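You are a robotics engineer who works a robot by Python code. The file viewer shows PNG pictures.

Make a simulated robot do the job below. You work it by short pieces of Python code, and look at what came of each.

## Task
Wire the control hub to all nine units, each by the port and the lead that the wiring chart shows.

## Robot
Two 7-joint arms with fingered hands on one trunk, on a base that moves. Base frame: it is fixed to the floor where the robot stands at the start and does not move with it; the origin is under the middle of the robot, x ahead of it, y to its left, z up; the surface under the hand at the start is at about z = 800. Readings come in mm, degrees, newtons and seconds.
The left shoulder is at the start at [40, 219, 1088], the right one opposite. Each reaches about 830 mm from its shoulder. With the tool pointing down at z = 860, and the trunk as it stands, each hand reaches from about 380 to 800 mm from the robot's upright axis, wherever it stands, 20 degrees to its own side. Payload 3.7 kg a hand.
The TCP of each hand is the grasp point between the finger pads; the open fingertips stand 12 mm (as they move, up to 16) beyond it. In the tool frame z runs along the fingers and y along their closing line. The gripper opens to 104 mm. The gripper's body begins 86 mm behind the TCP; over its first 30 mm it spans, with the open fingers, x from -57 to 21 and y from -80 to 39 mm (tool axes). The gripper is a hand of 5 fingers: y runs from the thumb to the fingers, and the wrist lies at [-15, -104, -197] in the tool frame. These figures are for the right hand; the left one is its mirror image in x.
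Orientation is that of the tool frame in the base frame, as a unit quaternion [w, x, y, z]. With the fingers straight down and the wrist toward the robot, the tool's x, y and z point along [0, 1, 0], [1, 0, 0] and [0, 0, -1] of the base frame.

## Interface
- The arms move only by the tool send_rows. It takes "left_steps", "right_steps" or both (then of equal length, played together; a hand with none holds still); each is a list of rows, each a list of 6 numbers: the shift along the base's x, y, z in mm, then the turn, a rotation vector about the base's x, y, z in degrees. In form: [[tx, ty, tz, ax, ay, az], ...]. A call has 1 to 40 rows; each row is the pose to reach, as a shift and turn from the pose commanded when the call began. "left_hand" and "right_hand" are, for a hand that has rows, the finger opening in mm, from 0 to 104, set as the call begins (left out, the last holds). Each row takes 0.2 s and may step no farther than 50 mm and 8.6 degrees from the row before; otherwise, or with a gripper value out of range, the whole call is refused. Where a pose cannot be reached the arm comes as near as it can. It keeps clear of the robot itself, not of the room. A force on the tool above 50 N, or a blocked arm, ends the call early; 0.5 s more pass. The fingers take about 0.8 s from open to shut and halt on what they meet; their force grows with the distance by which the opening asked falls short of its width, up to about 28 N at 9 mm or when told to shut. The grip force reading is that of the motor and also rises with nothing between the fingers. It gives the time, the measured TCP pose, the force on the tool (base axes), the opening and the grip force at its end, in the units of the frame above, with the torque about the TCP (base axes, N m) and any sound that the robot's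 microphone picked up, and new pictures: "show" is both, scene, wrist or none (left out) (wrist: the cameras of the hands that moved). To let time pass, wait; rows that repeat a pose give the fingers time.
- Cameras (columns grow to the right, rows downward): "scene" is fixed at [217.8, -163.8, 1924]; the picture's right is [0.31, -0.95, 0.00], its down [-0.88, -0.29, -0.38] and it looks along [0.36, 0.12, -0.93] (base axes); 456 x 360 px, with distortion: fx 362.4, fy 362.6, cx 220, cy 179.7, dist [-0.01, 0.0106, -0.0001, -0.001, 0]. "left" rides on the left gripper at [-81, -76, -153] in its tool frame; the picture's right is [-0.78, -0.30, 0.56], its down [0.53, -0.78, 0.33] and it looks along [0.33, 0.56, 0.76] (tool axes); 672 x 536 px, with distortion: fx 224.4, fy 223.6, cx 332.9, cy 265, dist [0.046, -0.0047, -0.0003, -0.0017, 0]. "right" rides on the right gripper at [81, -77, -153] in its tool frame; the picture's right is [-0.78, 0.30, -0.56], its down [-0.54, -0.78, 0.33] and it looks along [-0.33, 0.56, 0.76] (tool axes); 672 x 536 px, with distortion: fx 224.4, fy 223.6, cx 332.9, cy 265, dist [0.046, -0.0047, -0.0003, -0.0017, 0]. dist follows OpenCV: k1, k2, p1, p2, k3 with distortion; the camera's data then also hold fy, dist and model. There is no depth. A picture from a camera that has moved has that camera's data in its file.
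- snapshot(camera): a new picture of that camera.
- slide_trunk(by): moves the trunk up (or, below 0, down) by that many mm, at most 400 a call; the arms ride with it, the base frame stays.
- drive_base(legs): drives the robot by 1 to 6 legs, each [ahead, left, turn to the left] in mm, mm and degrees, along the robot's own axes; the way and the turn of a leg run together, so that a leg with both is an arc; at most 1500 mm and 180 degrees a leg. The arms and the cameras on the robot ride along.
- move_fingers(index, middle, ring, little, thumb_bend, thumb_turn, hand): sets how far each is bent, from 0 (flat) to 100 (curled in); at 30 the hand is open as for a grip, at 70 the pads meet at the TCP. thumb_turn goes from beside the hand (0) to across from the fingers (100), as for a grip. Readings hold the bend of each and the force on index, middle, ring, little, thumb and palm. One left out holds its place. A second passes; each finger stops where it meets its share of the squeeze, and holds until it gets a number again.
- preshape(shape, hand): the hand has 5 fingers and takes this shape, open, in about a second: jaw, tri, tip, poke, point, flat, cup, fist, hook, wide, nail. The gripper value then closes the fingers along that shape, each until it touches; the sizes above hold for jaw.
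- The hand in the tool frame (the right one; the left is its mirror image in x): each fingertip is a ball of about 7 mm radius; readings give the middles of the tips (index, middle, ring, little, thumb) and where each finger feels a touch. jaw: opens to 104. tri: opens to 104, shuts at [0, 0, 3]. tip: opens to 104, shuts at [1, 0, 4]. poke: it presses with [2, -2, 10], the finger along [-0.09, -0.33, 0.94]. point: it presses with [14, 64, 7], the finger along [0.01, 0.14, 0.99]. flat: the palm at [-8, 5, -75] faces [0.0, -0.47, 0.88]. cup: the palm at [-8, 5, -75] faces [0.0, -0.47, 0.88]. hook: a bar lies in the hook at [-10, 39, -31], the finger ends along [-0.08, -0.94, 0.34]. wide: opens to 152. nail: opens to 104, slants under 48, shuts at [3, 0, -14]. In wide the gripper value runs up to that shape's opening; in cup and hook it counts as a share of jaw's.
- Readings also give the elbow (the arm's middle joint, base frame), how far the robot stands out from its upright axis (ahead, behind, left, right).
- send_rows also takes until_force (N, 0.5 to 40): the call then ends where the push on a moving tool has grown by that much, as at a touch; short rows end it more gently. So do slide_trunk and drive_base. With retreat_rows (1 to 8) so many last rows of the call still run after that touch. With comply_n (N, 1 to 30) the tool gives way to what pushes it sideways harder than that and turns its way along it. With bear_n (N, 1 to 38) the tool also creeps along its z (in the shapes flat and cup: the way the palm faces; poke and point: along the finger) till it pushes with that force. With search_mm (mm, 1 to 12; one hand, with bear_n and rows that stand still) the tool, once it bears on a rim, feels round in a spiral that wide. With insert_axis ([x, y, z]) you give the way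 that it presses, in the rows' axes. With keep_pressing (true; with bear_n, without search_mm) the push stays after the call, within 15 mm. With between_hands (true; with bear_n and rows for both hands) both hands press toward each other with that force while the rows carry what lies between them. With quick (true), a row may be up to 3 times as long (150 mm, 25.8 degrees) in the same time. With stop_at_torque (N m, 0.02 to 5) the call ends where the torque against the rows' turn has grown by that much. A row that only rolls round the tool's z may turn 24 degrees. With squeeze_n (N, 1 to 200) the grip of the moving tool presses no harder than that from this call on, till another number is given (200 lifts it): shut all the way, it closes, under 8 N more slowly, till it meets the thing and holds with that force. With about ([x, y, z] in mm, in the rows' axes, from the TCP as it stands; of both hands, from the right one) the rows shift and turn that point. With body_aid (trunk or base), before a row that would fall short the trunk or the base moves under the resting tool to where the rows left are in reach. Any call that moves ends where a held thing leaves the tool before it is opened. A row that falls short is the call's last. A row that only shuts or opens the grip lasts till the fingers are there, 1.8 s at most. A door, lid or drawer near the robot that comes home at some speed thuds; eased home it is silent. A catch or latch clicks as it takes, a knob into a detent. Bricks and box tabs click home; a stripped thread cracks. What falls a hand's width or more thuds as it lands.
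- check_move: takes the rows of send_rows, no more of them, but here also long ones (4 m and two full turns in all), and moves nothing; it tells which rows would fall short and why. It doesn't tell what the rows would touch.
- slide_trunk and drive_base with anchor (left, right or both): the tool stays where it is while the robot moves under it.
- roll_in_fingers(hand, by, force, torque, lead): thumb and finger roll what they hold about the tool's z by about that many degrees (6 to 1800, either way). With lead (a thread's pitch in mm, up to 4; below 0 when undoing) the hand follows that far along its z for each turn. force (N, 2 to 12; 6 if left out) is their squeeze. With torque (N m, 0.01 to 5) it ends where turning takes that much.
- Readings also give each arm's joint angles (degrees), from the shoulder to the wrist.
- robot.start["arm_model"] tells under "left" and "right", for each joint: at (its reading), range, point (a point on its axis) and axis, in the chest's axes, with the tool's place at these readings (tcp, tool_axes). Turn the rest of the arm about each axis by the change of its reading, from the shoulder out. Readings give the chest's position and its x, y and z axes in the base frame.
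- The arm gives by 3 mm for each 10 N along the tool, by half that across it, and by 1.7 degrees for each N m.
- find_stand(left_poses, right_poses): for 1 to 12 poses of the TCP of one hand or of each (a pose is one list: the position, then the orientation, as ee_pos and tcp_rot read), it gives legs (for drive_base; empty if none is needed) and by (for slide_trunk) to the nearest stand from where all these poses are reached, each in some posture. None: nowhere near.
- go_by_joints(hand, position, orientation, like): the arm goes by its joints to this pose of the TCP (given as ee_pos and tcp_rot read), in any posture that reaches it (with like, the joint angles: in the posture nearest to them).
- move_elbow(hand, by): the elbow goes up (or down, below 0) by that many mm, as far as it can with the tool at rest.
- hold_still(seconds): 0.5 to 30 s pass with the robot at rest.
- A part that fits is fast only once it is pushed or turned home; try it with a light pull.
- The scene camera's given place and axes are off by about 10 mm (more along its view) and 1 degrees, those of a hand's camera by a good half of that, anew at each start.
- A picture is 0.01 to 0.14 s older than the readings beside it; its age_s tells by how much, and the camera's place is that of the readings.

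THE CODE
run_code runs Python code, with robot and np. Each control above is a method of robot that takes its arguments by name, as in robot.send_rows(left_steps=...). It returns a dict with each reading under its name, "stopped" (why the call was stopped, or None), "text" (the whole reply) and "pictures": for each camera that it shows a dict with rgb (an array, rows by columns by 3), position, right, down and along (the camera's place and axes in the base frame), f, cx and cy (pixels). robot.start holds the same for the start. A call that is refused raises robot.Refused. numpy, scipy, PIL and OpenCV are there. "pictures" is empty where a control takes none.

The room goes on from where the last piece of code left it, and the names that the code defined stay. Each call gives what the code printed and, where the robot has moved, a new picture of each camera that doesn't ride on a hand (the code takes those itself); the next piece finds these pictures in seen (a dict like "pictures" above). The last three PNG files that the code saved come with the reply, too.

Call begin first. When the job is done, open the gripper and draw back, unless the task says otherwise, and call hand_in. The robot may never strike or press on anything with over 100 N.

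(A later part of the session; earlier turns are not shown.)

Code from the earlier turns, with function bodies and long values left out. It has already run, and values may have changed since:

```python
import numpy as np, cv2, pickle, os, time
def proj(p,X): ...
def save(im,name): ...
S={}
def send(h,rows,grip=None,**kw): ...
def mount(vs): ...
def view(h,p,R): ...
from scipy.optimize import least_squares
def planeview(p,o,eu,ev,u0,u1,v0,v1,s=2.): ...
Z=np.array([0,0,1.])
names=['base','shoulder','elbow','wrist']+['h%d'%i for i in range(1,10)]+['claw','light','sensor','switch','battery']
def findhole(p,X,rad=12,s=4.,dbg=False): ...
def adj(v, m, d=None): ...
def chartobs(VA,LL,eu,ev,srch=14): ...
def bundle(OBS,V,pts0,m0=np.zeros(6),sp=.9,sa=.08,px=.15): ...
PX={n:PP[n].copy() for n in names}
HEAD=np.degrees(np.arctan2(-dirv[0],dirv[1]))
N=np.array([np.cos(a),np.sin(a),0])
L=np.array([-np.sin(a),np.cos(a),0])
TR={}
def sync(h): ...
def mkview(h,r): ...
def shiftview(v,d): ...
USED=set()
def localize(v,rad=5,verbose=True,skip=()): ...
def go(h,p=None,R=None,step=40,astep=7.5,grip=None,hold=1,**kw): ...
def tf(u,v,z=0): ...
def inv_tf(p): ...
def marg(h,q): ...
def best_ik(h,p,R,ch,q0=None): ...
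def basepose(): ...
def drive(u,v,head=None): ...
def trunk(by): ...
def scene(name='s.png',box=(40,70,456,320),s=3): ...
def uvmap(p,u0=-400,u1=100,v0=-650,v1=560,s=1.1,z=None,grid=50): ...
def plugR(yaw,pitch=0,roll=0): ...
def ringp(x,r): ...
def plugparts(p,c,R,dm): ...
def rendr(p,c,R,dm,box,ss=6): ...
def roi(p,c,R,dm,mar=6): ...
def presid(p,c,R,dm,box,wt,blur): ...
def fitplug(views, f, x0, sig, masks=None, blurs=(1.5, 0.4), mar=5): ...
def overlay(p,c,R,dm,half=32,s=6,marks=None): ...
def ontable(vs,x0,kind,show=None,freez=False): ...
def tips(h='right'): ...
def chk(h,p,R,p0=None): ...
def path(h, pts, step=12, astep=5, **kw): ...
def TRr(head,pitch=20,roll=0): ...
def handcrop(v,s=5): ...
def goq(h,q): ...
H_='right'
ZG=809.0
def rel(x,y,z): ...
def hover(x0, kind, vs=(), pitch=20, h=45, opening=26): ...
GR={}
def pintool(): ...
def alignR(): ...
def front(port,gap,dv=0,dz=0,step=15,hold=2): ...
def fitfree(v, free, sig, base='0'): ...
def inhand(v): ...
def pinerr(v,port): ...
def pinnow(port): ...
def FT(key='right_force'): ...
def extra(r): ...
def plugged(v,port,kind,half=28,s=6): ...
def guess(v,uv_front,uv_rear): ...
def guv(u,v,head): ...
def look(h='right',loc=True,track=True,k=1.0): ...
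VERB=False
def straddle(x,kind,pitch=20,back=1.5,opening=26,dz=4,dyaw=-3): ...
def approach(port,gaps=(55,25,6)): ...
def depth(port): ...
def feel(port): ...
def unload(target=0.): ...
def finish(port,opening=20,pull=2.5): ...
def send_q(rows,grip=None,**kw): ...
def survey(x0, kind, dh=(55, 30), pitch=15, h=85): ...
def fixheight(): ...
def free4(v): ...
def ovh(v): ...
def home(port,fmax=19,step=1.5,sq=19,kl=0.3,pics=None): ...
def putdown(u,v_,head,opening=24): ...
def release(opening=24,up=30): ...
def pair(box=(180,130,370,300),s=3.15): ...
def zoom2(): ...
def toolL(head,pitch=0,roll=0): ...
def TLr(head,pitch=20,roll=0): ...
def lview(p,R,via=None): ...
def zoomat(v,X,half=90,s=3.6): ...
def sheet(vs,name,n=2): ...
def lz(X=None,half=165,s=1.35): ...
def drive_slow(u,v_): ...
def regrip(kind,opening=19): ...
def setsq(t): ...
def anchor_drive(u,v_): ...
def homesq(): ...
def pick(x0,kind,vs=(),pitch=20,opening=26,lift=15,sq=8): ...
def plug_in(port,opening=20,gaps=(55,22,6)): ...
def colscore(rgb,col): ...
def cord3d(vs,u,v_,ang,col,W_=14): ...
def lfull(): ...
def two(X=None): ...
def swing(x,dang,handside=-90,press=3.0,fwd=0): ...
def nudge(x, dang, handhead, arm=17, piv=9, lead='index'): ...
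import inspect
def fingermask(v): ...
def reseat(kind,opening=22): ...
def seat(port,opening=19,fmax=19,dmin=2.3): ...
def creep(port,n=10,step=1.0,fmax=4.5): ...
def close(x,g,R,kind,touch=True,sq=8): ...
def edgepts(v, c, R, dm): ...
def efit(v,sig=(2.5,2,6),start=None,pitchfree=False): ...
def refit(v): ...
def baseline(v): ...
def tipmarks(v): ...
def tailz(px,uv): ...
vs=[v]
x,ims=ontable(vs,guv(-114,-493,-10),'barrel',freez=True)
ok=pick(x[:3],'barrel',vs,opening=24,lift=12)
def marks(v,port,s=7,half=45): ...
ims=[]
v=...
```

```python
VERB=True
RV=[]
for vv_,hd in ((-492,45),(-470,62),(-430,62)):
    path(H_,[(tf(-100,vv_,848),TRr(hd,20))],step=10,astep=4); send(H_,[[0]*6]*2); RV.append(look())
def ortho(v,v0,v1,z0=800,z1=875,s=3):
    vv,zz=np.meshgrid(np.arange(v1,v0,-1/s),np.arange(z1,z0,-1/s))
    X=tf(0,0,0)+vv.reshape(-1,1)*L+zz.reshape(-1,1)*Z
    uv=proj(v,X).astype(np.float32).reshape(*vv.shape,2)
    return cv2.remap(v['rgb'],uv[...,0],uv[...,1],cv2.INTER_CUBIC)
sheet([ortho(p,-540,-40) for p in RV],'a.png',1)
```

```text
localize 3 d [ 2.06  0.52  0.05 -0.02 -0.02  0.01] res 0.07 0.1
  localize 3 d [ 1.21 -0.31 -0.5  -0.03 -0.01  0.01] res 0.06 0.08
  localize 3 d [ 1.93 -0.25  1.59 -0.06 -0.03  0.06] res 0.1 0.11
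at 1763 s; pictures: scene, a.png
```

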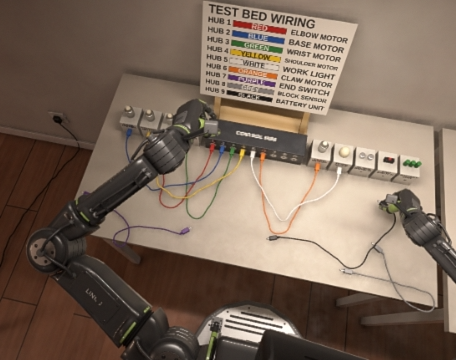

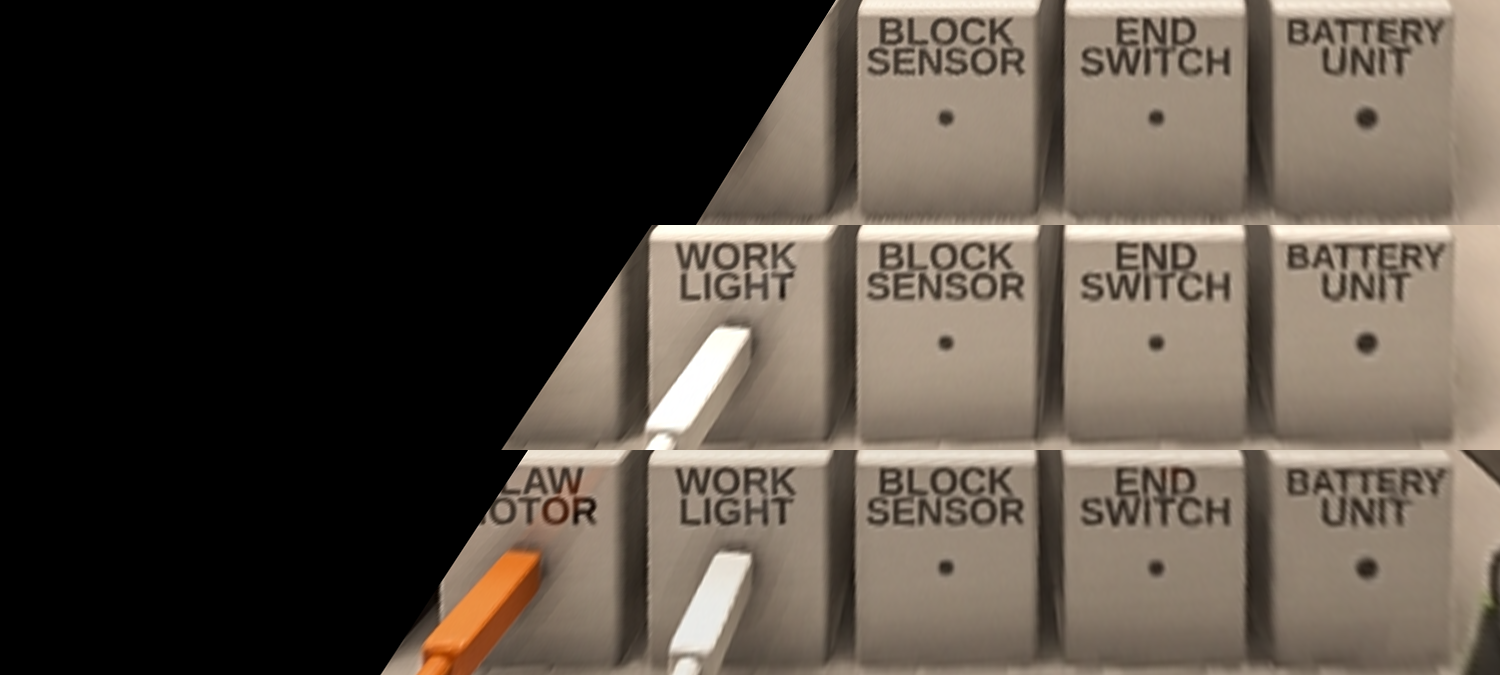

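```python
LAB={}
def gray(a): return a.astype(np.float32).mean(2)
def addlab(name,views,v0,v1,z0,z1):
    ims=[gray(ortho(p,v0,v1,z0,z1)) for p in views]; LAB[name]=(np.mean([i/i.mean() for i in ims],0).astype(np.float32),v0,v1,z0,z1)
for nm,ii in (('battery',(0,1)),('switch',(0,1,2)),('sensor',(1,2)),('light',(1,2))):
    pv=inv_tf(PX[nm])[1]; addlab(nm,[RV[i] for i in ii],pv-27.5,pv+27.5,846,869)
def labelobs(v,k,rad=5,S_=4):
    ref,v0,v1,z0,z1=LAB[k]; h,w=ref.shape
    C=np.array([tf(0,v1,z1),tf(0,v1-(w-1)/3,z1),tf(0,v1-(w-1)/3,z1-(h-1)/3),tf(0,v1,z1-(h-1)/3)]); P=C.mean(0)
    d=P-v['position']; dist=np.linalg.norm(d)
    if d@N/dist<.2 or dist>520 or d@np.array(v['along'])/dist<.45: return None
    uv=proj(v,C); x0,y0=np.floor(uv.min(0)).astype(int)-1; x1,y1=np.ceil(uv.max(0)).astype(int)+2
    if x0-rad<0 or y0-rad<0 or x1+rad>672 or y1+rad>536: return None
    Hm=cv2.getPerspectiveTransform(np.float32([[0,0],[w-1,0],[w-1,h-1],[0,h-1]]),np.float32((uv-[x0,y0]+.5)*S_-.5)); sz=((x1-x0)*S_,(y1-y0)*S_)
    T=cv2.warpPerspective(cv2.GaussianBlur(ref,(0,0),.5),Hm,sz,flags=cv2.INTER_LINEAR,borderMode=cv2.BORDER_REPLICATE); M=cv2.warpPerspective(np.ones_like(ref),Hm,sz,flags=cv2.INTER_NEAREST)
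    T=cv2.GaussianBlur(T,(0,0),.45*S_)
    I=cv2.resize(gray(v['rgb'][y0-rad:y1+rad,x0-rad:x1+rad]),None,fx=S_,fy=S_,interpolation=cv2.INTER_CUBIC)
    res=np.nan_to_num(cv2.matchTemplate(I,T,cv2.TM_CCOEFF_NORMED,mask=M),nan=-1,posinf=-1,neginf=-1); j,i=np.unravel_index(res.argmax(),res.shape); sc=res[j,i]
    if sc<.72 or j in (0,res.shape[0]-1) or i in (0,res.shape[1]-1): return None
    sub=lambda a,b,c:(a-c)/(2*(a-2*b+c)-1e-9)
    o=np.array([i+sub(res[j,i-1],sc,res[j,i+1]),j+sub(res[j-1,i],sc,res[j+1,i])])/S_-rad
    # the homography puts the middle slightly off the true projection; correct for it
    pm=cv2.perspectiveTransform(np.float32([[[(w-1)/2,(h-1)/2]]]),Hm)[0,0]; pm=(pm+.5)/S_-.5+[x0,y0]
    return P,pm+o,sc
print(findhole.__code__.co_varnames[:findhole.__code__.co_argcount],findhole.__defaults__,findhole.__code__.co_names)
for p in RV+[v]:
    print([(k,(o[1]-proj(p,o[0][None])[0]).round(2),round(float(o[2]),2)) for k in LAB for o in [labelobs(p,k)] if o])
import dis
dis.dis(localize)
```

```text
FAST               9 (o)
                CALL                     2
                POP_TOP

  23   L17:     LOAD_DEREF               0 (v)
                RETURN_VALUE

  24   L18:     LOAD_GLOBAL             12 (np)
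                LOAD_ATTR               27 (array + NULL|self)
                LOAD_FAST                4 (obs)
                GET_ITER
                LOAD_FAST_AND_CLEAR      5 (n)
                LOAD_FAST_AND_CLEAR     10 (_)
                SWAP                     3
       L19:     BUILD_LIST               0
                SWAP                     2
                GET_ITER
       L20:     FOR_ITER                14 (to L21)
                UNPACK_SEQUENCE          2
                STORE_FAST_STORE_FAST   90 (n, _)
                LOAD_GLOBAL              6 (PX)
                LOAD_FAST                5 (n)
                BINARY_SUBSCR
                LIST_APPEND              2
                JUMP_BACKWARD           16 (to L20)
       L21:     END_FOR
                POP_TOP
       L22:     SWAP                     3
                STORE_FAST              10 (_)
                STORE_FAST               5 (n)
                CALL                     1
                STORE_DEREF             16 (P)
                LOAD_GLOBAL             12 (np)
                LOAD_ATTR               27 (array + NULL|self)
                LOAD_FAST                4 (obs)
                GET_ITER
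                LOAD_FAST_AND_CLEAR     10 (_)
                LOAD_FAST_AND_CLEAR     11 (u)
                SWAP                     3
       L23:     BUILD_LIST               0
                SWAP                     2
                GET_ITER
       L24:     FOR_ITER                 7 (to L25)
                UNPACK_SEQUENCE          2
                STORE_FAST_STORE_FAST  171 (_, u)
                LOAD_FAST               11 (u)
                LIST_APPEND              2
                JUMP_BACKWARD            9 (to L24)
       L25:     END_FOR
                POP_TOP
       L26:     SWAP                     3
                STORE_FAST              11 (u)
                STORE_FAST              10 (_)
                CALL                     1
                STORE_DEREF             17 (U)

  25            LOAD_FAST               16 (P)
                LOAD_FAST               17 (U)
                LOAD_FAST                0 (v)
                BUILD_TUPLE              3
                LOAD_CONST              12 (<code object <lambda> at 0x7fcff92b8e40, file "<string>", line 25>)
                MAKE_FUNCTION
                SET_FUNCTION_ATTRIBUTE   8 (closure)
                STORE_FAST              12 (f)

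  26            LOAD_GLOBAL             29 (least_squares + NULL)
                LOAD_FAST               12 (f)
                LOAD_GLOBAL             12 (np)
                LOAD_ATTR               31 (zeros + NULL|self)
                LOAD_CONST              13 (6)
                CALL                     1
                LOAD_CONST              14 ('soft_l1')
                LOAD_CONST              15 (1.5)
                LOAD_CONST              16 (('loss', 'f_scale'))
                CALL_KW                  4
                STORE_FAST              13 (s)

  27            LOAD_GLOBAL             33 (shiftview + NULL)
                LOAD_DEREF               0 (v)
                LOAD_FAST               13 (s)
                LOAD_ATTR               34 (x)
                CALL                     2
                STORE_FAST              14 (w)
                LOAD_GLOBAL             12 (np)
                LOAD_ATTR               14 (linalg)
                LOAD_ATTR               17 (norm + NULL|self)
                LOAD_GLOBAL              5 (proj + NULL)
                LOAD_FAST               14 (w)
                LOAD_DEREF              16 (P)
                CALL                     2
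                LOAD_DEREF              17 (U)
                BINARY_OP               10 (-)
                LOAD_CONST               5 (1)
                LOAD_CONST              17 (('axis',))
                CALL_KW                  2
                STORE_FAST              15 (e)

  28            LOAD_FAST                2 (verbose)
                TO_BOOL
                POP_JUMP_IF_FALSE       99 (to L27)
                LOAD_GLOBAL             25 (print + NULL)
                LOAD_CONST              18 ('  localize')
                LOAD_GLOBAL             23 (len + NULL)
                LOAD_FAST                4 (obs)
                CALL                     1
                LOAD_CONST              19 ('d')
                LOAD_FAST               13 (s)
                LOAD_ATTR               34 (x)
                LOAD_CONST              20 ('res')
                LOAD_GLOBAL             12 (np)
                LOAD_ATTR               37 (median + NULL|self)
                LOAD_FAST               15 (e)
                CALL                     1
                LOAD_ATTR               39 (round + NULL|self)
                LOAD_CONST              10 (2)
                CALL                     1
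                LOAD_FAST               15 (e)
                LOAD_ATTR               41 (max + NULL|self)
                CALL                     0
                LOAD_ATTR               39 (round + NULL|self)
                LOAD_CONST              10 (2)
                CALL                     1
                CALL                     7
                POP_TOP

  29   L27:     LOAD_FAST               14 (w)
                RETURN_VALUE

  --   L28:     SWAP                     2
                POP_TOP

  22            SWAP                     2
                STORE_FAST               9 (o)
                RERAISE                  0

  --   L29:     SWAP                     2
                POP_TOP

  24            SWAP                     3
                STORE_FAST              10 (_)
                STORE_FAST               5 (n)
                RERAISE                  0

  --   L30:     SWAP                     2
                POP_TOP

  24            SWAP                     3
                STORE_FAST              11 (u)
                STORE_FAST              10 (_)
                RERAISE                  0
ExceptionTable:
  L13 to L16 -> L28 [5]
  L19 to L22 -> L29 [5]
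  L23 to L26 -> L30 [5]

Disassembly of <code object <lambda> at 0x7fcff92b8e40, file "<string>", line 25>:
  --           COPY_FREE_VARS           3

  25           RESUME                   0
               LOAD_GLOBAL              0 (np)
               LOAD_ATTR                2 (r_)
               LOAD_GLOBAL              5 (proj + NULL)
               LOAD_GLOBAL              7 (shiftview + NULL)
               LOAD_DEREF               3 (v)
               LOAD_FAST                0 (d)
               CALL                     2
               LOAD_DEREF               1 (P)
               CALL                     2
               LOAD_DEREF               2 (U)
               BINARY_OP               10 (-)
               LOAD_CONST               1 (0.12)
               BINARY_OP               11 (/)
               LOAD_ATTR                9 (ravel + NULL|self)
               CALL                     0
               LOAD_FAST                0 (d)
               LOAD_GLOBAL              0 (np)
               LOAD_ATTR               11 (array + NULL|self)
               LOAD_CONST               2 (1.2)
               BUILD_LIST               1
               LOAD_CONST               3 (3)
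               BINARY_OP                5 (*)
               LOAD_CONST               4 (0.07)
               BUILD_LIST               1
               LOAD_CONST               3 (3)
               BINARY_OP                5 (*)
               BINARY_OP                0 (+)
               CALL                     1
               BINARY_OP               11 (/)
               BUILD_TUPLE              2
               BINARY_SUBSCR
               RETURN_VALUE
at 1763 s; pictures: none, as the robot has not moved
```

```python
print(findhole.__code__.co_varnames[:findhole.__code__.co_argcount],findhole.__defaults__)
for p in RV+[v]:
    print([(k,(o[1]-proj(p,o[0][None])[0]).round(2).tolist(),round(float(o[2]),2)) for k in LAB for o in [labelobs(p,k)] if o])
ins=[(i.opname,i.argrepr) for i in dis.get_instructions(localize)]
k=[j for j,i in enumerate(ins) if 'findhole' in i[1]][0]; print([a for o,a in ins[k-3:k+32] if a])
```

```text
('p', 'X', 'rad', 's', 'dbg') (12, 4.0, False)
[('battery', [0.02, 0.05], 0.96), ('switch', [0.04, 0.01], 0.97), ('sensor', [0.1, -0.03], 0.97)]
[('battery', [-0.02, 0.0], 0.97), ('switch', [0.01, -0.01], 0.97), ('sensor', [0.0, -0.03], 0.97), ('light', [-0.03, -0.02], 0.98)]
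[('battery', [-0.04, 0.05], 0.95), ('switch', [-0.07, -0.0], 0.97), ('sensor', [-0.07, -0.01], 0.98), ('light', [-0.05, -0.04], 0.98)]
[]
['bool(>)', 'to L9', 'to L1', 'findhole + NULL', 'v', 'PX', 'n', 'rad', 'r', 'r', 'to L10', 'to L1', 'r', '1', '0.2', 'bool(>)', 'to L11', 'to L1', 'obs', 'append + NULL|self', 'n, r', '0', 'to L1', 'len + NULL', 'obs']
at 1763 s; pictures: none, as the robot has not moved
```

```python
localize0=localize; LOCN=[0]
def localize(v,rad=5,verbose=True,skip=()):
    P=[];U=[];Wt=[];nm=[]
    for n in names:
        if n in USED or n in skip: continue
        uv=proj(v,PX[n][None])[0]; d=PX[n]-v['position']; ds=np.linalg.norm(d)
        if not(5<uv[0]<667 and 5<uv[1]<531) or d@N/ds<.22 or ds>560 or d@np.array(v['along'])/ds<.4: continue
        r=findhole(v,PX[n],rad)
        if r is None or not r[1]>.2: continue
        P.append(PX[n]);U.append(r[0]);Wt.append(.14);nm.append(n)
    for k in LAB:
        o=labelobs(v,k,rad)
        if o: P.append(o[0]);U.append(o[1]);Wt.append(.14);nm.append('L'+k)
    LOCN[0]=len(P)
    if len(P)<2:
        if verbose: print('  localize: too few',nm)
        return v
    P=np.array(P);U=np.array(U);Wt=np.array(Wt)[:,None]
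    f=lambda d:np.r_[((proj(shiftview(v,d),P)-U)/Wt).ravel(),d/np.array([1.3]*3+[.07]*3)]
    s=least_squares(f,np.zeros(6),loss='soft_l1',f_scale=1.5); w=shiftview(v,s.x); e=np.linalg.norm(proj(w,P)-U,axis=1)
    if verbose: print('  localize',nm,'d',s.x,'res',np.median(e).round(2),e.max().round(2))
    return w
path(H_,[(tf(-105,-480,846),TRr(30,20))],step=10,astep=4); look()
ims=[]
for gp in (90,72,58):
    front('battery',gp); v=look(k=.7); ims.append(marks(v,'battery',6)); im=refit(v); print(pinerr(v,'battery'),pinnow('battery'))
sheet(ims+[im],'a.png',4)
```

```text
localize ['sensor', 'switch', 'battery', 'Lbattery', 'Lswitch'] d [ 0.49  0.24  0.21  0.02 -0.01 -0.02] res 0.04 0.05
  localize ['switch', 'battery', 'Lbattery', 'Lswitch'] d [ 1.81 -0.11  0.32  0.05 -0.04 -0.02] res 0.13 0.22
  refit [-0.35 -0.43  3.76] 0.67
[-91.59   1.38   0.46] [-93.     1.28   0.98]
  localize ['switch', 'battery', 'Lbattery', 'Lswitch'] d [ 1.14 -0.61  1.24  0.02 -0.04 -0.02] res 0.11 0.29
  refit [-0.34 -0.44  2.97] 0.65
[-72.88  -0.45   0.2 ] [-74.03  -1.78   0.38]
  localize ['Lbattery', 'Lswitch'] d [ 2.54 -0.4   0.91 -0.01 -0.01  0.01] res 0.02 0.03
  refit [ 0.43 -0.41 -2.44] 0.64
[-57.81  -2.28  -0.27] [-59.05  -1.57  -0.52]
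at 1769 s; pictures: scene
```

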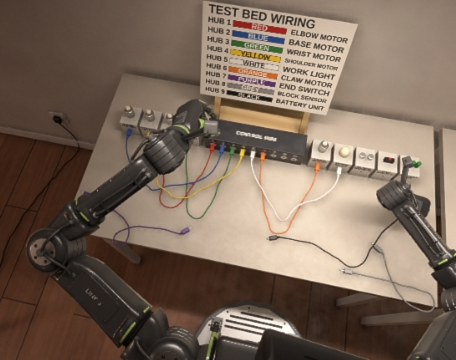

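```python
im0=im; print(tips(),S['right_finger forces'])
VERB=False
ims=approach('battery',(60,22,6)); print('axis',GR['R'][:,0],tips())
v=look(loc=False); ims.append(refit(v)); print(pinerr(v,'battery'),pinnow('battery'))
sheet([im0]+ims,'a.png',5)
```

```text
(array([ 1.1, 10.3,  3.8]), array([  1.3, -12.2,   2.6])) [7.1, 0.0, 0.0, 0.0, 7.0, 0.1]
  refit [ 0.19 -0.27 -1.7 ] 0.66
  gap 60 pin [-59.37   0.79   0.23] F [-0.02  0.54 -0.38]
  refit [ 0.26 -0.36 -1.55] 0.64
  gap 22 pin [-22.63  -0.51  -0.33] F [ 0.05 -0.68 -0.61]
  gap 6 pin [-5.71  0.71  0.05] F [-0.18  0.15 -0.28]
axis [ 0.94 -0.05  0.34] (array([ 1.1, 10.3,  3.8]), array([  0.7, -13. ,   3.3]))
  refit [-0.38 -0.21  1.78] 0.62
[-6.64  2.9   0.2 ] [-4.4   1.68 -0.98]
at 1774 s; pictures: scene, a.png
```

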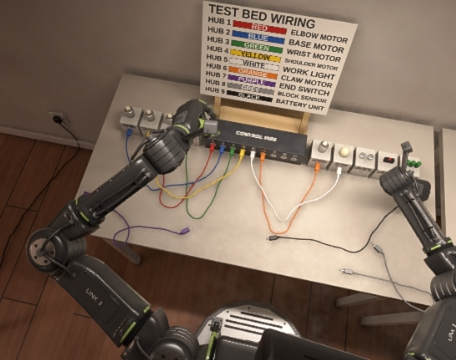

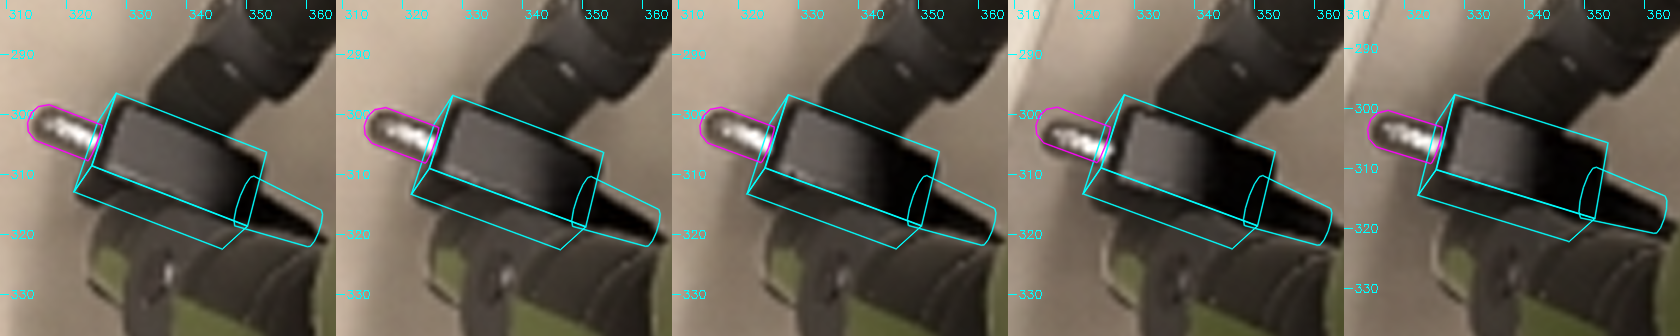

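```python
def settle(port,gap=4,n=4):
    for i in range(n):
        front(port,gap,step=3); p0=pintool(); v=look(loc=False); im=refit(v); d=np.linalg.norm((pintool()-p0)[1:2])
        print('  settle',round(d,2),pinerr(v,port))
        if d<.45: break
    return im
im=settle('battery'); va=seat('battery',22,fmax=17)
```

```text
refit [ 0.   -0.32  0.15] 0.63
  settle 0.69 [-5.89 -1.41 -1.53]
  refit [-0.05 -0.31 -0.07] 0.63
  settle 0.07 [-2.27  0.13  0.64]
  stopped: stopped in row 9 (right hand): the force on the tool changed by as much as was asked; the commanded pose now lies on the row's line, as far along as the tool got
  felt [ 3.22 -0.7  -0.45] [-2.21  0.05 -0.9 ] []
  depth [ 3.22 -0.7  -0.45]
  home 3.7:3.8(-1.4,0.2|-0.4) 2.9:5.8(-0.5,-0.1|-0.3) 4.7:7.1(-1.4,0.4|0.7) 5.5:7.9(-0.9,1.0|-1.5) 6.3:10.0(-1.4,0.9|-1.0) 9.9:8.8(-2.3,1.0|-2.3)['heard: snap'] 9.6:9.4(-2.8,-0.0|-2.0) 10.6:12.1(-3.1,0.1|-2.0) | lat [-0.07 -1.62]
  unloaded [-0.54 -0.63 -0.36] [ 8.4  -0.4  -1.06]
  pull [2.24 0.38 0.42] [ 6.91  0.86 -1.29]
  open 21.6 [0.0, 0.1, 0.1, 0.1, 0.0, 0.1] [-0.09 -0.06  0.21] []
at 1800 s; pictures: scene, a.png
```

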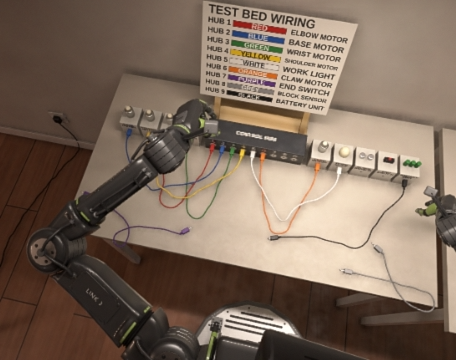

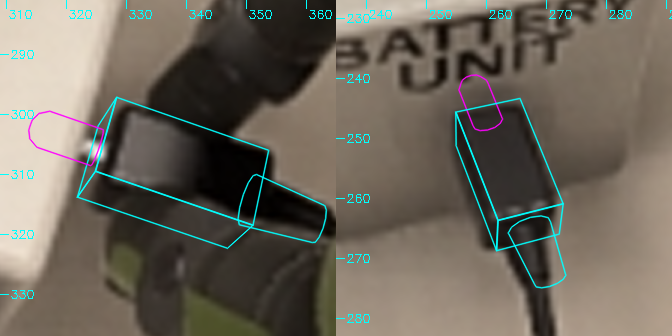

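```python
go(H_,tf(-170,-470,980),TRr(50,18),grip=26)
drive(-690,30); look(); VERB=True
RV2=[]
for vv_,hd in ((-250,62),(-170,62),(-100,62),(-40,62)):
    go(H_,tf(-105,vv_,875),TRr(hd,20),hold=2); RV2.append(look())
VERB=False
sheet([ortho(p,-330,160) for p in RV2],'a.png',1)
go(H_,tf(-270,-140,900),TRr(80,15)); v=look(); save(uvmap(v,-368,-150,-330,0,3,806,50),'b.png')
```

```text
base [-684.56   26.83] 5.9
  localize ['h7', 'h8', 'h9', 'Lbattery', 'Llight'] d [ 0.59  0.23  1.34 -0.08 -0.02  0.06] res 0.08 0.16
  localize ['h7', 'h8', 'h9', 'switch', 'Lbattery', 'Lswitch'] d [ 0.02 -0.72 -0.   -0.05 -0.01 -0.07] res 0.07 0.34
  localize ['h7', 'h8', 'h9', 'sensor', 'switch', 'Lswitch', 'Lsensor'] d [ 0.6  -0.18 -0.76  0.03 -0.    0.01] res 0.12 0.26
  localize ['h7', 'h8', 'sensor', 'switch', 'Lswitch', 'Lsensor', 'Llight'] d [-0.42  1.13  1.41  0.02 -0.01  0.06] res 0.21 0.38
at 1810 s; pictures: scene, a.png, b.png
```

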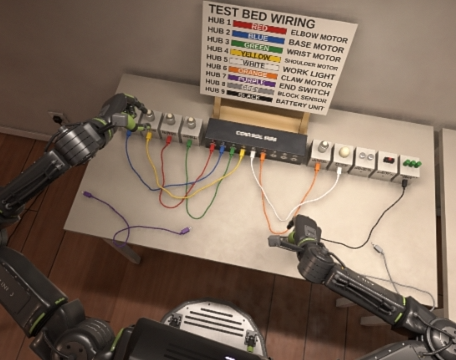

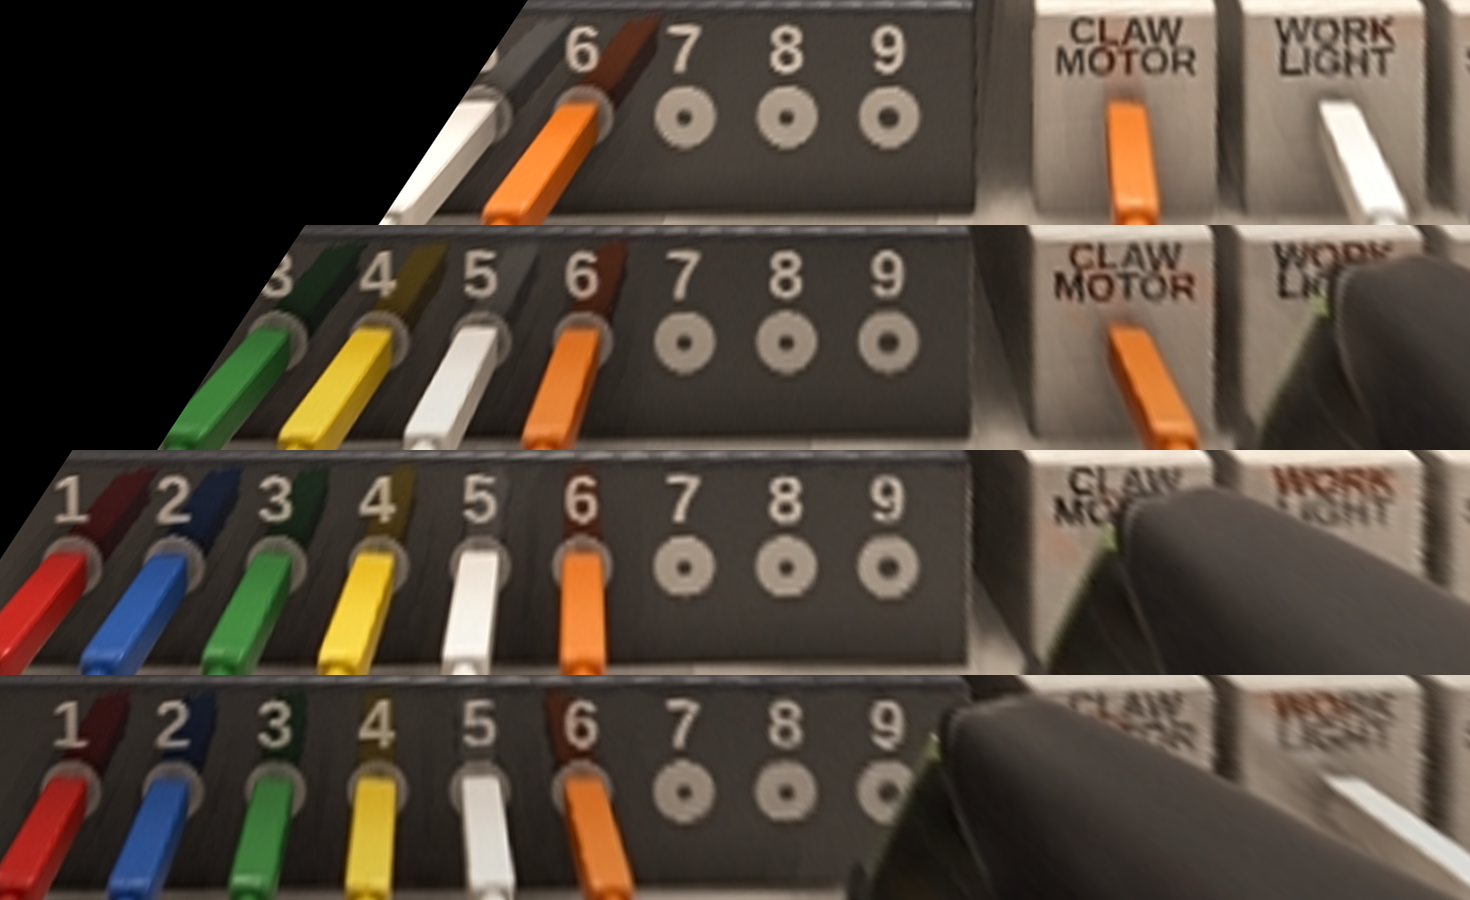

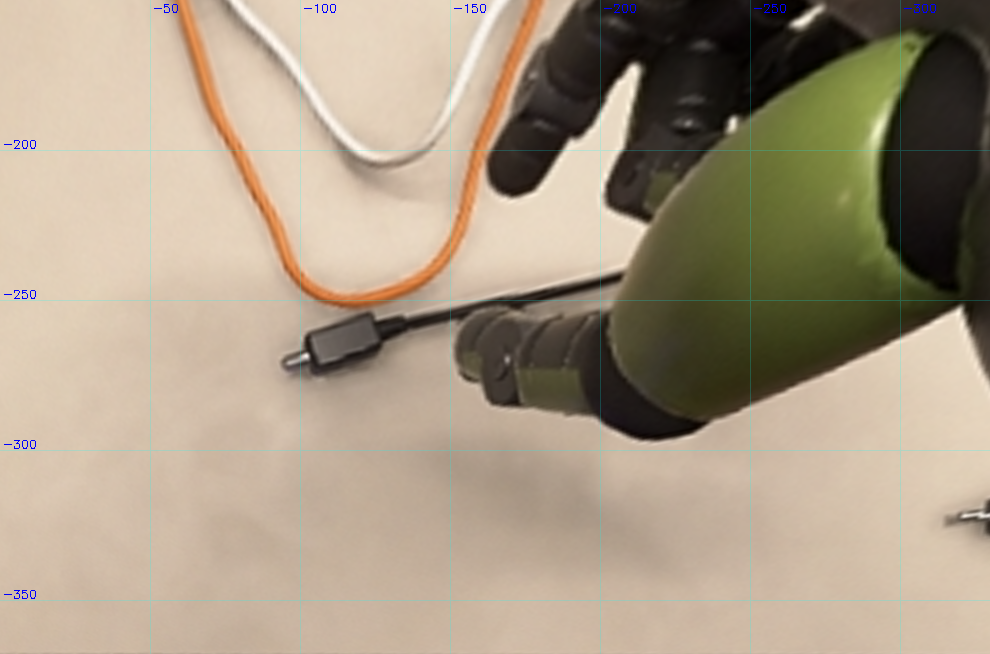

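```python
pv=inv_tf(PX['claw'])[1]; addlab('claw',RV2[:2],pv-27.5,pv+27.5,847,869)
for k,ii in (('h9',(0,1,2)),('h8',(0,1,2)),('h7',(1,2)),('h6',(2,3)),('h5',(2,3)),('h4',(2,3)),('h3',(2,3)),('h2',(2,3))):
    pv=inv_tf(PX[k])[1]; addlab(k,[RV2[i] for i in ii],pv-10,pv+10,848,869.5)
def sweep(pts,head,pitch=8,opening=3,lead='index',dz=1.0,step=3):
    R=TRr(head,pitch); send(H_,[[0]*6]*3,opening); ti,tt=tips(); tc=ti if lead=='index' else tt
    p0=tf(*pts[0],0)
    go(H_,p0+Z*(ZG+40)-R@tc,R,step=25,hold=2); look()
    go(H_,p0+Z*(ZG+5)-R@tc,R,step=8,hold=2); look(k=.5)
    r=send_q([[0,0,-i*.8,0,0,0] for i in range(1,14)],until_force=2.0); v=look(); z=(v['tp']+v['tR']@tc)[2]; print('  touch',round(z,1))
    if z>811.5: go(H_,TR[H_][0]+Z*40,None,step=10); return False
    path(H_,[(tf(*q,z+dz)-R@tc,R) for q in pts[1:]],step=step,until_force=6)
    go(H_,TR[H_][0]+Z*40,None,step=8); return True
sweep([(-241,-152),(-278,-145)],105,pitch=15,opening=40)
go(H_,tf(-285,-150,895),TRr(75,15),grip=26); v=look(); vs=[v]; save(uvmap(v,-368,-150,-330,0,3,806,50),'b.png')
```

```text
touch 808.2
at 1822 s; pictures: scene, b.png
```

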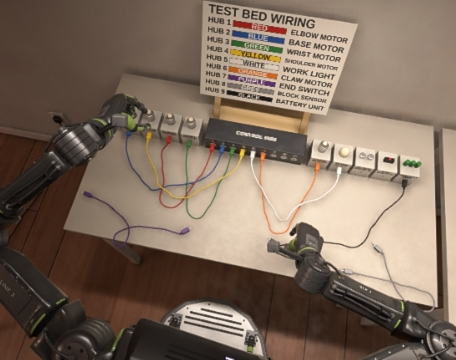

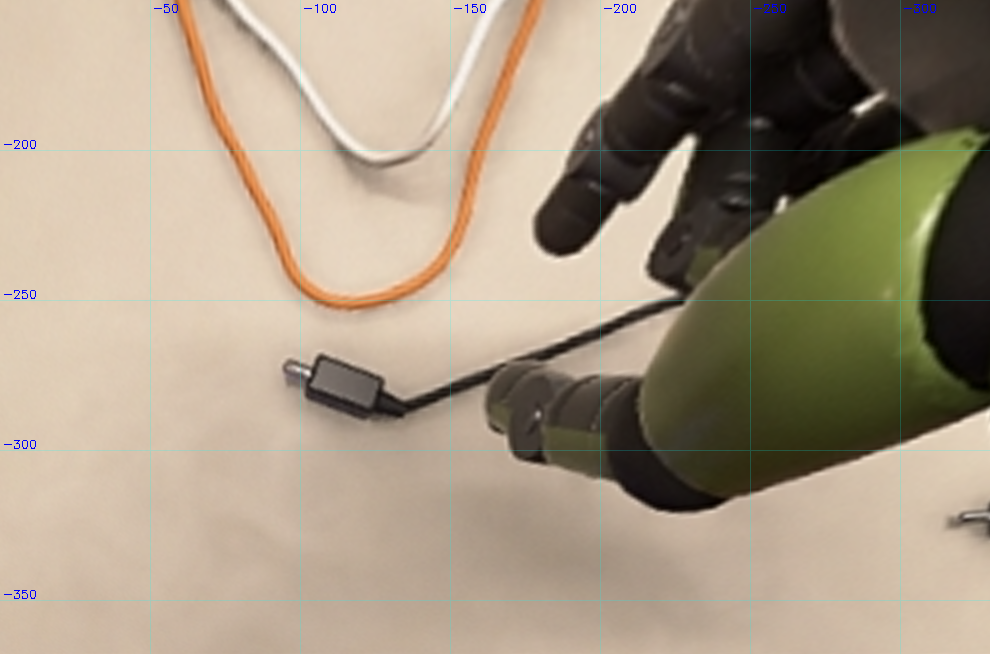

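```python
for hd in (110,40):
    go(H_,tf(-279,-114,885)-TRr(hd,15)[:,0]*np.array([1,1,0])*35,TRr(hd,15),grip=22); vs.append(look())
x,ims=ontable(vs,guv(-279,-114,72),'barrel'); print(inv_tf([x[0],x[1],x[3]]),x[2]-HEAD); sheet(ims,'a.png',3)
ok=pick(x[:3],'barrel',vs,opening=22,lift=12); print(ok)
```

```text
plug [ 510.33 -228.81   76.2   806.83] err 9.1
[-279.53 -114.11  806.83] 69.67941657541071
  plug [ 510.47 -228.89   76.16  806.33] err 8.5
  straddle: plug moved by [0.24 0.18] err 7.6 hand off [0.09 1.09 0.44] ff [0.0, 0.0, 0.0, 0.0, 0.0, 0.1]
  touch z 809.5 ff [0.1, 0.0, 0.0, 0.0, 0.1, 0.0]
  closed w 8.1 ff [3.3, 0.0, 0.0, 0.1, 3.2, 0.0] plug [ 509.08 -229.03   80.14] in tool [ 0.07 -1.32  7.26] [ 0.93 -0.12  0.34] err 7.1 tips (array([ 1.1, 11.3,  4. ]), array([ -0.2, -12.8,   2.8]))
  squeeze asked 19.692307692307693 got 8.7 8.6
  height fix 0.4
  squeeze asked 19.692307692307693 got 8.7 8.5
  baseline [-0.65  0.33  2.28] 0.63 c [ 0.67 -0.3   6.97] tips [ 1.4 10.4  3.2] [ -0.1 -11.7   2.7]
True
at 1836 s; pictures: scene, a.png, p.png
```

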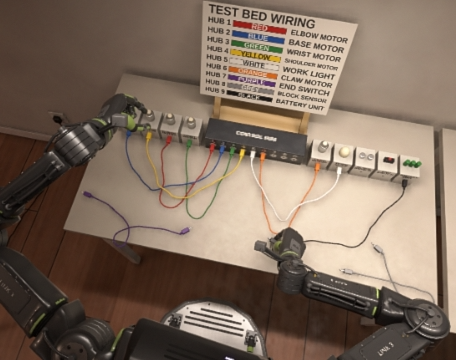

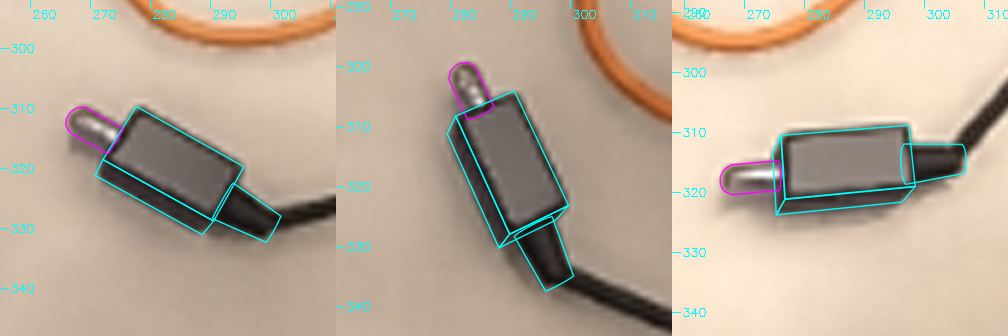

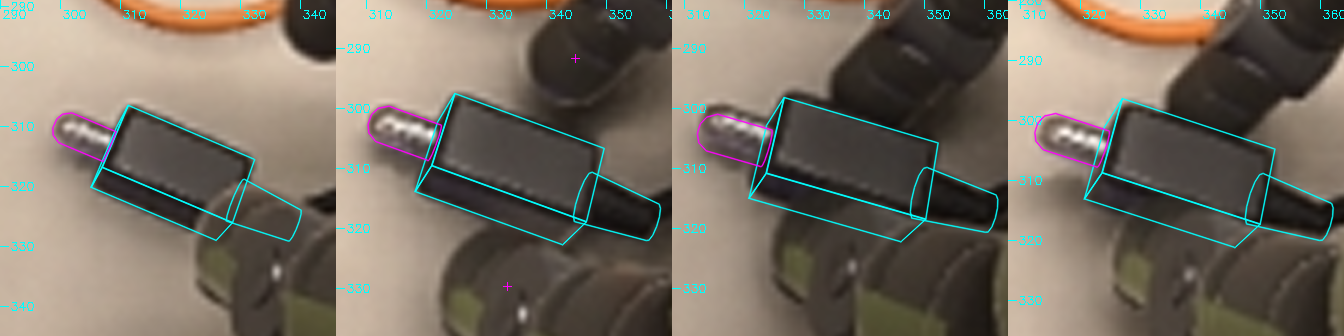

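```python
path(H_,[(tf(-275,-118,870),TRr(70,20)),(tf(-215,-130,890),TRr(45,20))],step=10,astep=4)
anchor_drive(-655,130); look()
path(H_,[(tf(-150,-136,880),TRr(20,20)),(tf(-110,-136,860),TRr(0,20))],step=10,astep=4)
setsq(8); VERB=True
ims=approach('h9',(78,58,22,6)); VERB=False; print('axis',GR['R'][:,0],tips())
ims.append(settle('h9'))
sheet(ims,'a.png',5)
```

```text
base None [-656.01  130.36    0.  ] hand [-213.65 -130.09  891.5 ]
  squeeze asked 19.692307692307693 got 7.9 7.9
  localize ['h7', 'h8', 'h9', 'Lclaw', 'Lh9', 'Lh8', 'Lh7', 'Lh6'] d [ 0.35  0.18  0.49  0.05 -0.05  0.02] res 0.15 0.29
  refit [ 0.18 -0.46 -0.32] 0.67
  gap 78 pin [-78.11   0.87  -0.02] F [ 0.33 -0.1   0.05]
  localize ['h7', 'h8', 'h9', 'Lh9', 'Lh8', 'Lh7', 'Lh6'] d [ 0.21  0.63  0.88  0.11 -0.04  0.03] res 0.24 0.5
  refit [ 0.19 -0.62  0.33] 0.69
  gap 58 pin [-57.27  -0.35   0.2 ] F [-0.03 -0.3  -0.25]
  localize: too few []
  refit [ 0.23 -0.68  0.5 ] 0.71
  gap 22 pin [-22.22   0.17  -0.48] F [ 0.05  0.07 -0.62]
  localize: too few []
  gap 6 pin [-5.7  -0.29  0.37] F [ 0.12  0.02 -0.01]
axis [ 0.93 -0.1   0.34] (array([ 1.1, 10.7,  3.7]), array([ -0.1, -11.7,   2.7]))
  refit [ 0.23 -0.72  0.88] 0.71
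  settle 0.11 [-6.33  0.81 -0.38]
at 1850 s; pictures: scene, a.png
```

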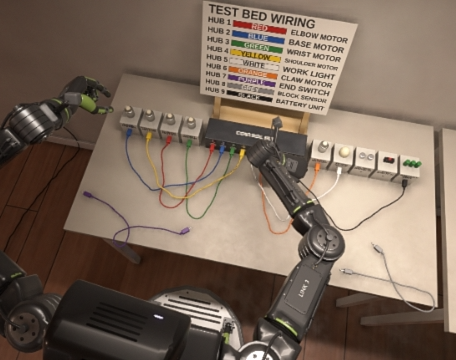

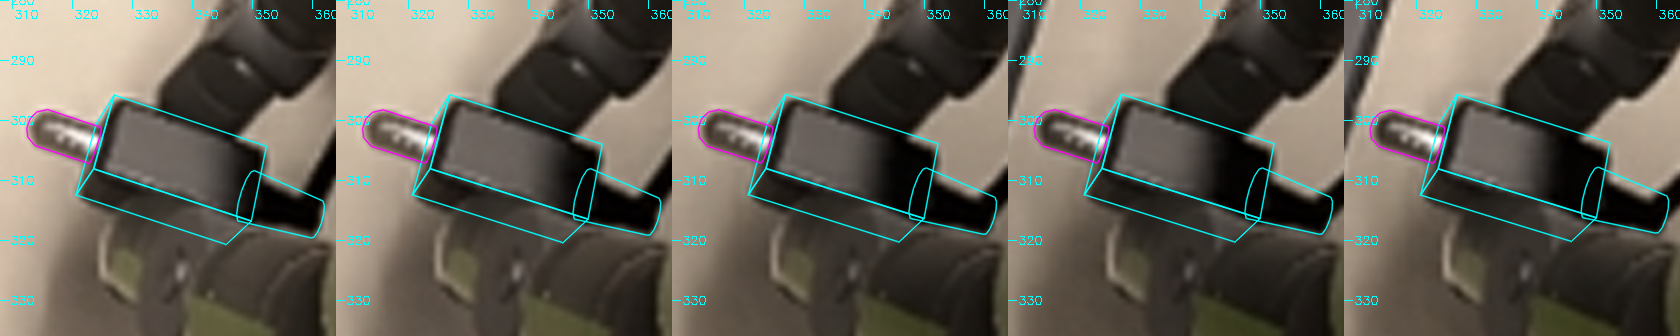

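```python
va=seat('h9',20,fmax=17)
```

```text
stopped: stopped in row 7 (right hand): the force on the tool changed by as much as was asked; the commanded pose now lies on the row's line, as far along as the tool got
  felt [ 3.46 -1.34 -0.28] [-0.14 -0.39 -0.5 ] []
  depth [ 3.46 -1.34 -0.28]
  home 3.6:2.9(1.0,0.2|-1.4) 5.8:4.4(-0.4,0.8|-0.9) 6.8:6.9(-0.3,0.8|-3.0) 6.1:9.1(-1.5,1.2|-3.0) 7.4:12.0(-2.8,1.0|-0.9) 8.7:13.4(-2.6,1.2|-2.1) 11.7:10.9(-3.4,1.1|-1.3)['heard: snap'] 12.0:11.9(-3.6,0.0|-1.3) | lat [ 0.99 -0.6 ]
  unloaded [-0.72 -0.79 -0.7 ] [ 9.89 -0.15 -0.41]
  pull [ 2.8  -0.33 -0.1 ] [ 9.1  -0.24 -0.95]
  open 17.8 [0.0, 0.1, 0.0, 0.0, 0.0, 0.1] [-0.54 -0.55  0.  ] []
at 1873 s; pictures: scene, a.png
```

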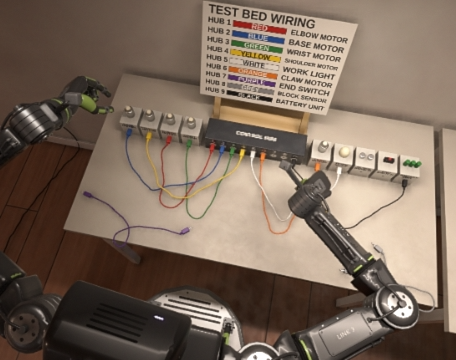

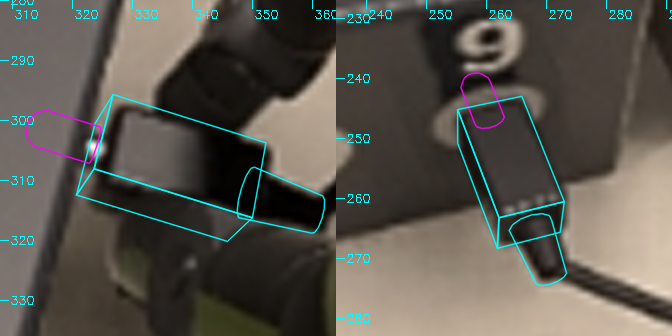

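```python
go(H_,tf(-200,-130,990),TRr(60,18),grip=26)
drive(-690,-170); look()
go(H_,tf(-290,-400,930),TRr(75,15)); v=look(); vs=[v]
go(H_,tf(-270,-470,900),TRr(50,15)); v=look(); vs.append(v)
sheet([uvmap(p,-400,20,-640,-100,1.6,806,50) for p in vs],'a.png',2); save(vs[0]['rgb'],'b.png')
```

```text
base [-690.84 -179.39] 6.0
at 1879 s; pictures: scene, a.png, b.png
```

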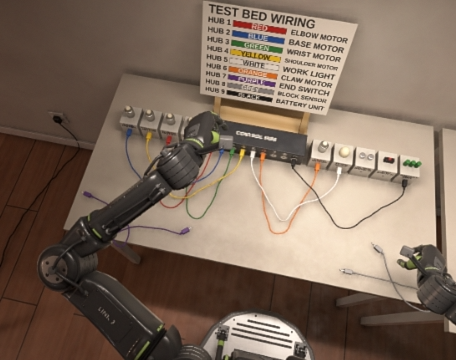

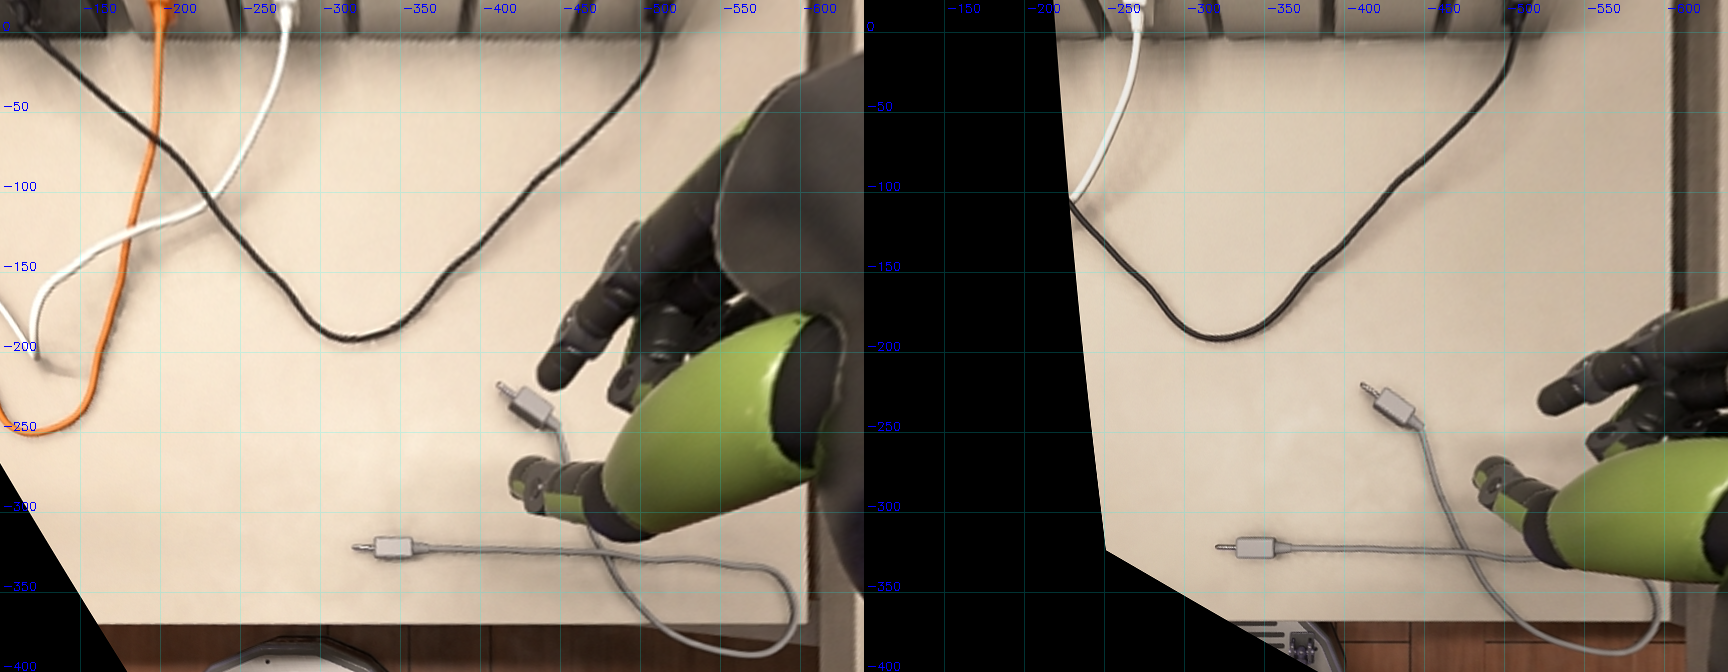

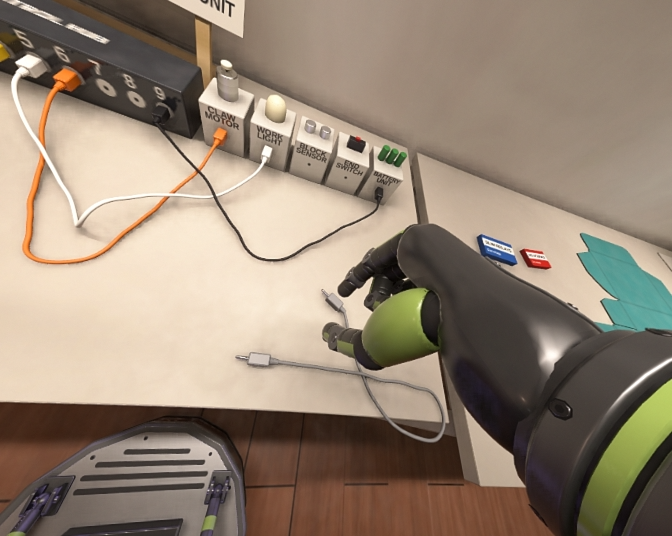

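```python
go(H_,tf(-270,-400,930),TRr(70,15)); drive(-745,-150); look()
vs=[]
for hd in (125,55):
    go(H_,tf(-322,-347,885)-TRr(hd,15)[:,0]*np.array([1,1,0])*35,TRr(hd,15),grip=26); vs.append(look())
x,ims=ontable(vs,guv(-322,-347,90),'jack'); print(inv_tf([x[0],x[1],x[3]]),x[2]-HEAD); sheet(ims,'a.png',3)
ok=pick(x[:3],'jack',vs,opening=26,lift=12,sq=10); print(ok)
```

```text
base [-747.22 -152.21] 6.2
  plug [ 493.94 -463.61   93.9   804.54] err 7.6
[-322.49 -345.53  804.54] 87.37581232148212
  plug [ 494.03 -463.69   94.39  804.17] err 7.7
  straddle: plug moved by [-1.67 -0.26] err 8.9 hand off [-2.05 -0.08  0.27] ff [0.0, 0.0, 0.0, 0.0, 0.0, 0.1]
  touch z 809.4 ff [0.1, 0.0, 0.1, 0.1, 0.3, 0.0]
  closed w 5.9 ff [4.7, 0.1, 0.1, 0.0, 4.7, 0.1] plug [ 494.03 -462.6    90.07] in tool [3.08 1.85 8.22] [0.94 0.02 0.34] err 8.7 tips (array([0.7, 9.5, 4.7]), array([  0.5, -14. ,   2.3]))
  squeeze asked 21.27659574468085 got 9.6 9.6
  height fix 0.3
  squeeze asked 21.27659574468085 got 9.6 9.6
  baseline [1.63 1.31 6.01] 0.57 c [ 2.77 -1.39  7.73] tips [3.5 9.8 3.8] [ -0.4 -13.4   3. ]
True
at 1896 s; pictures: scene, a.png, p.png
```

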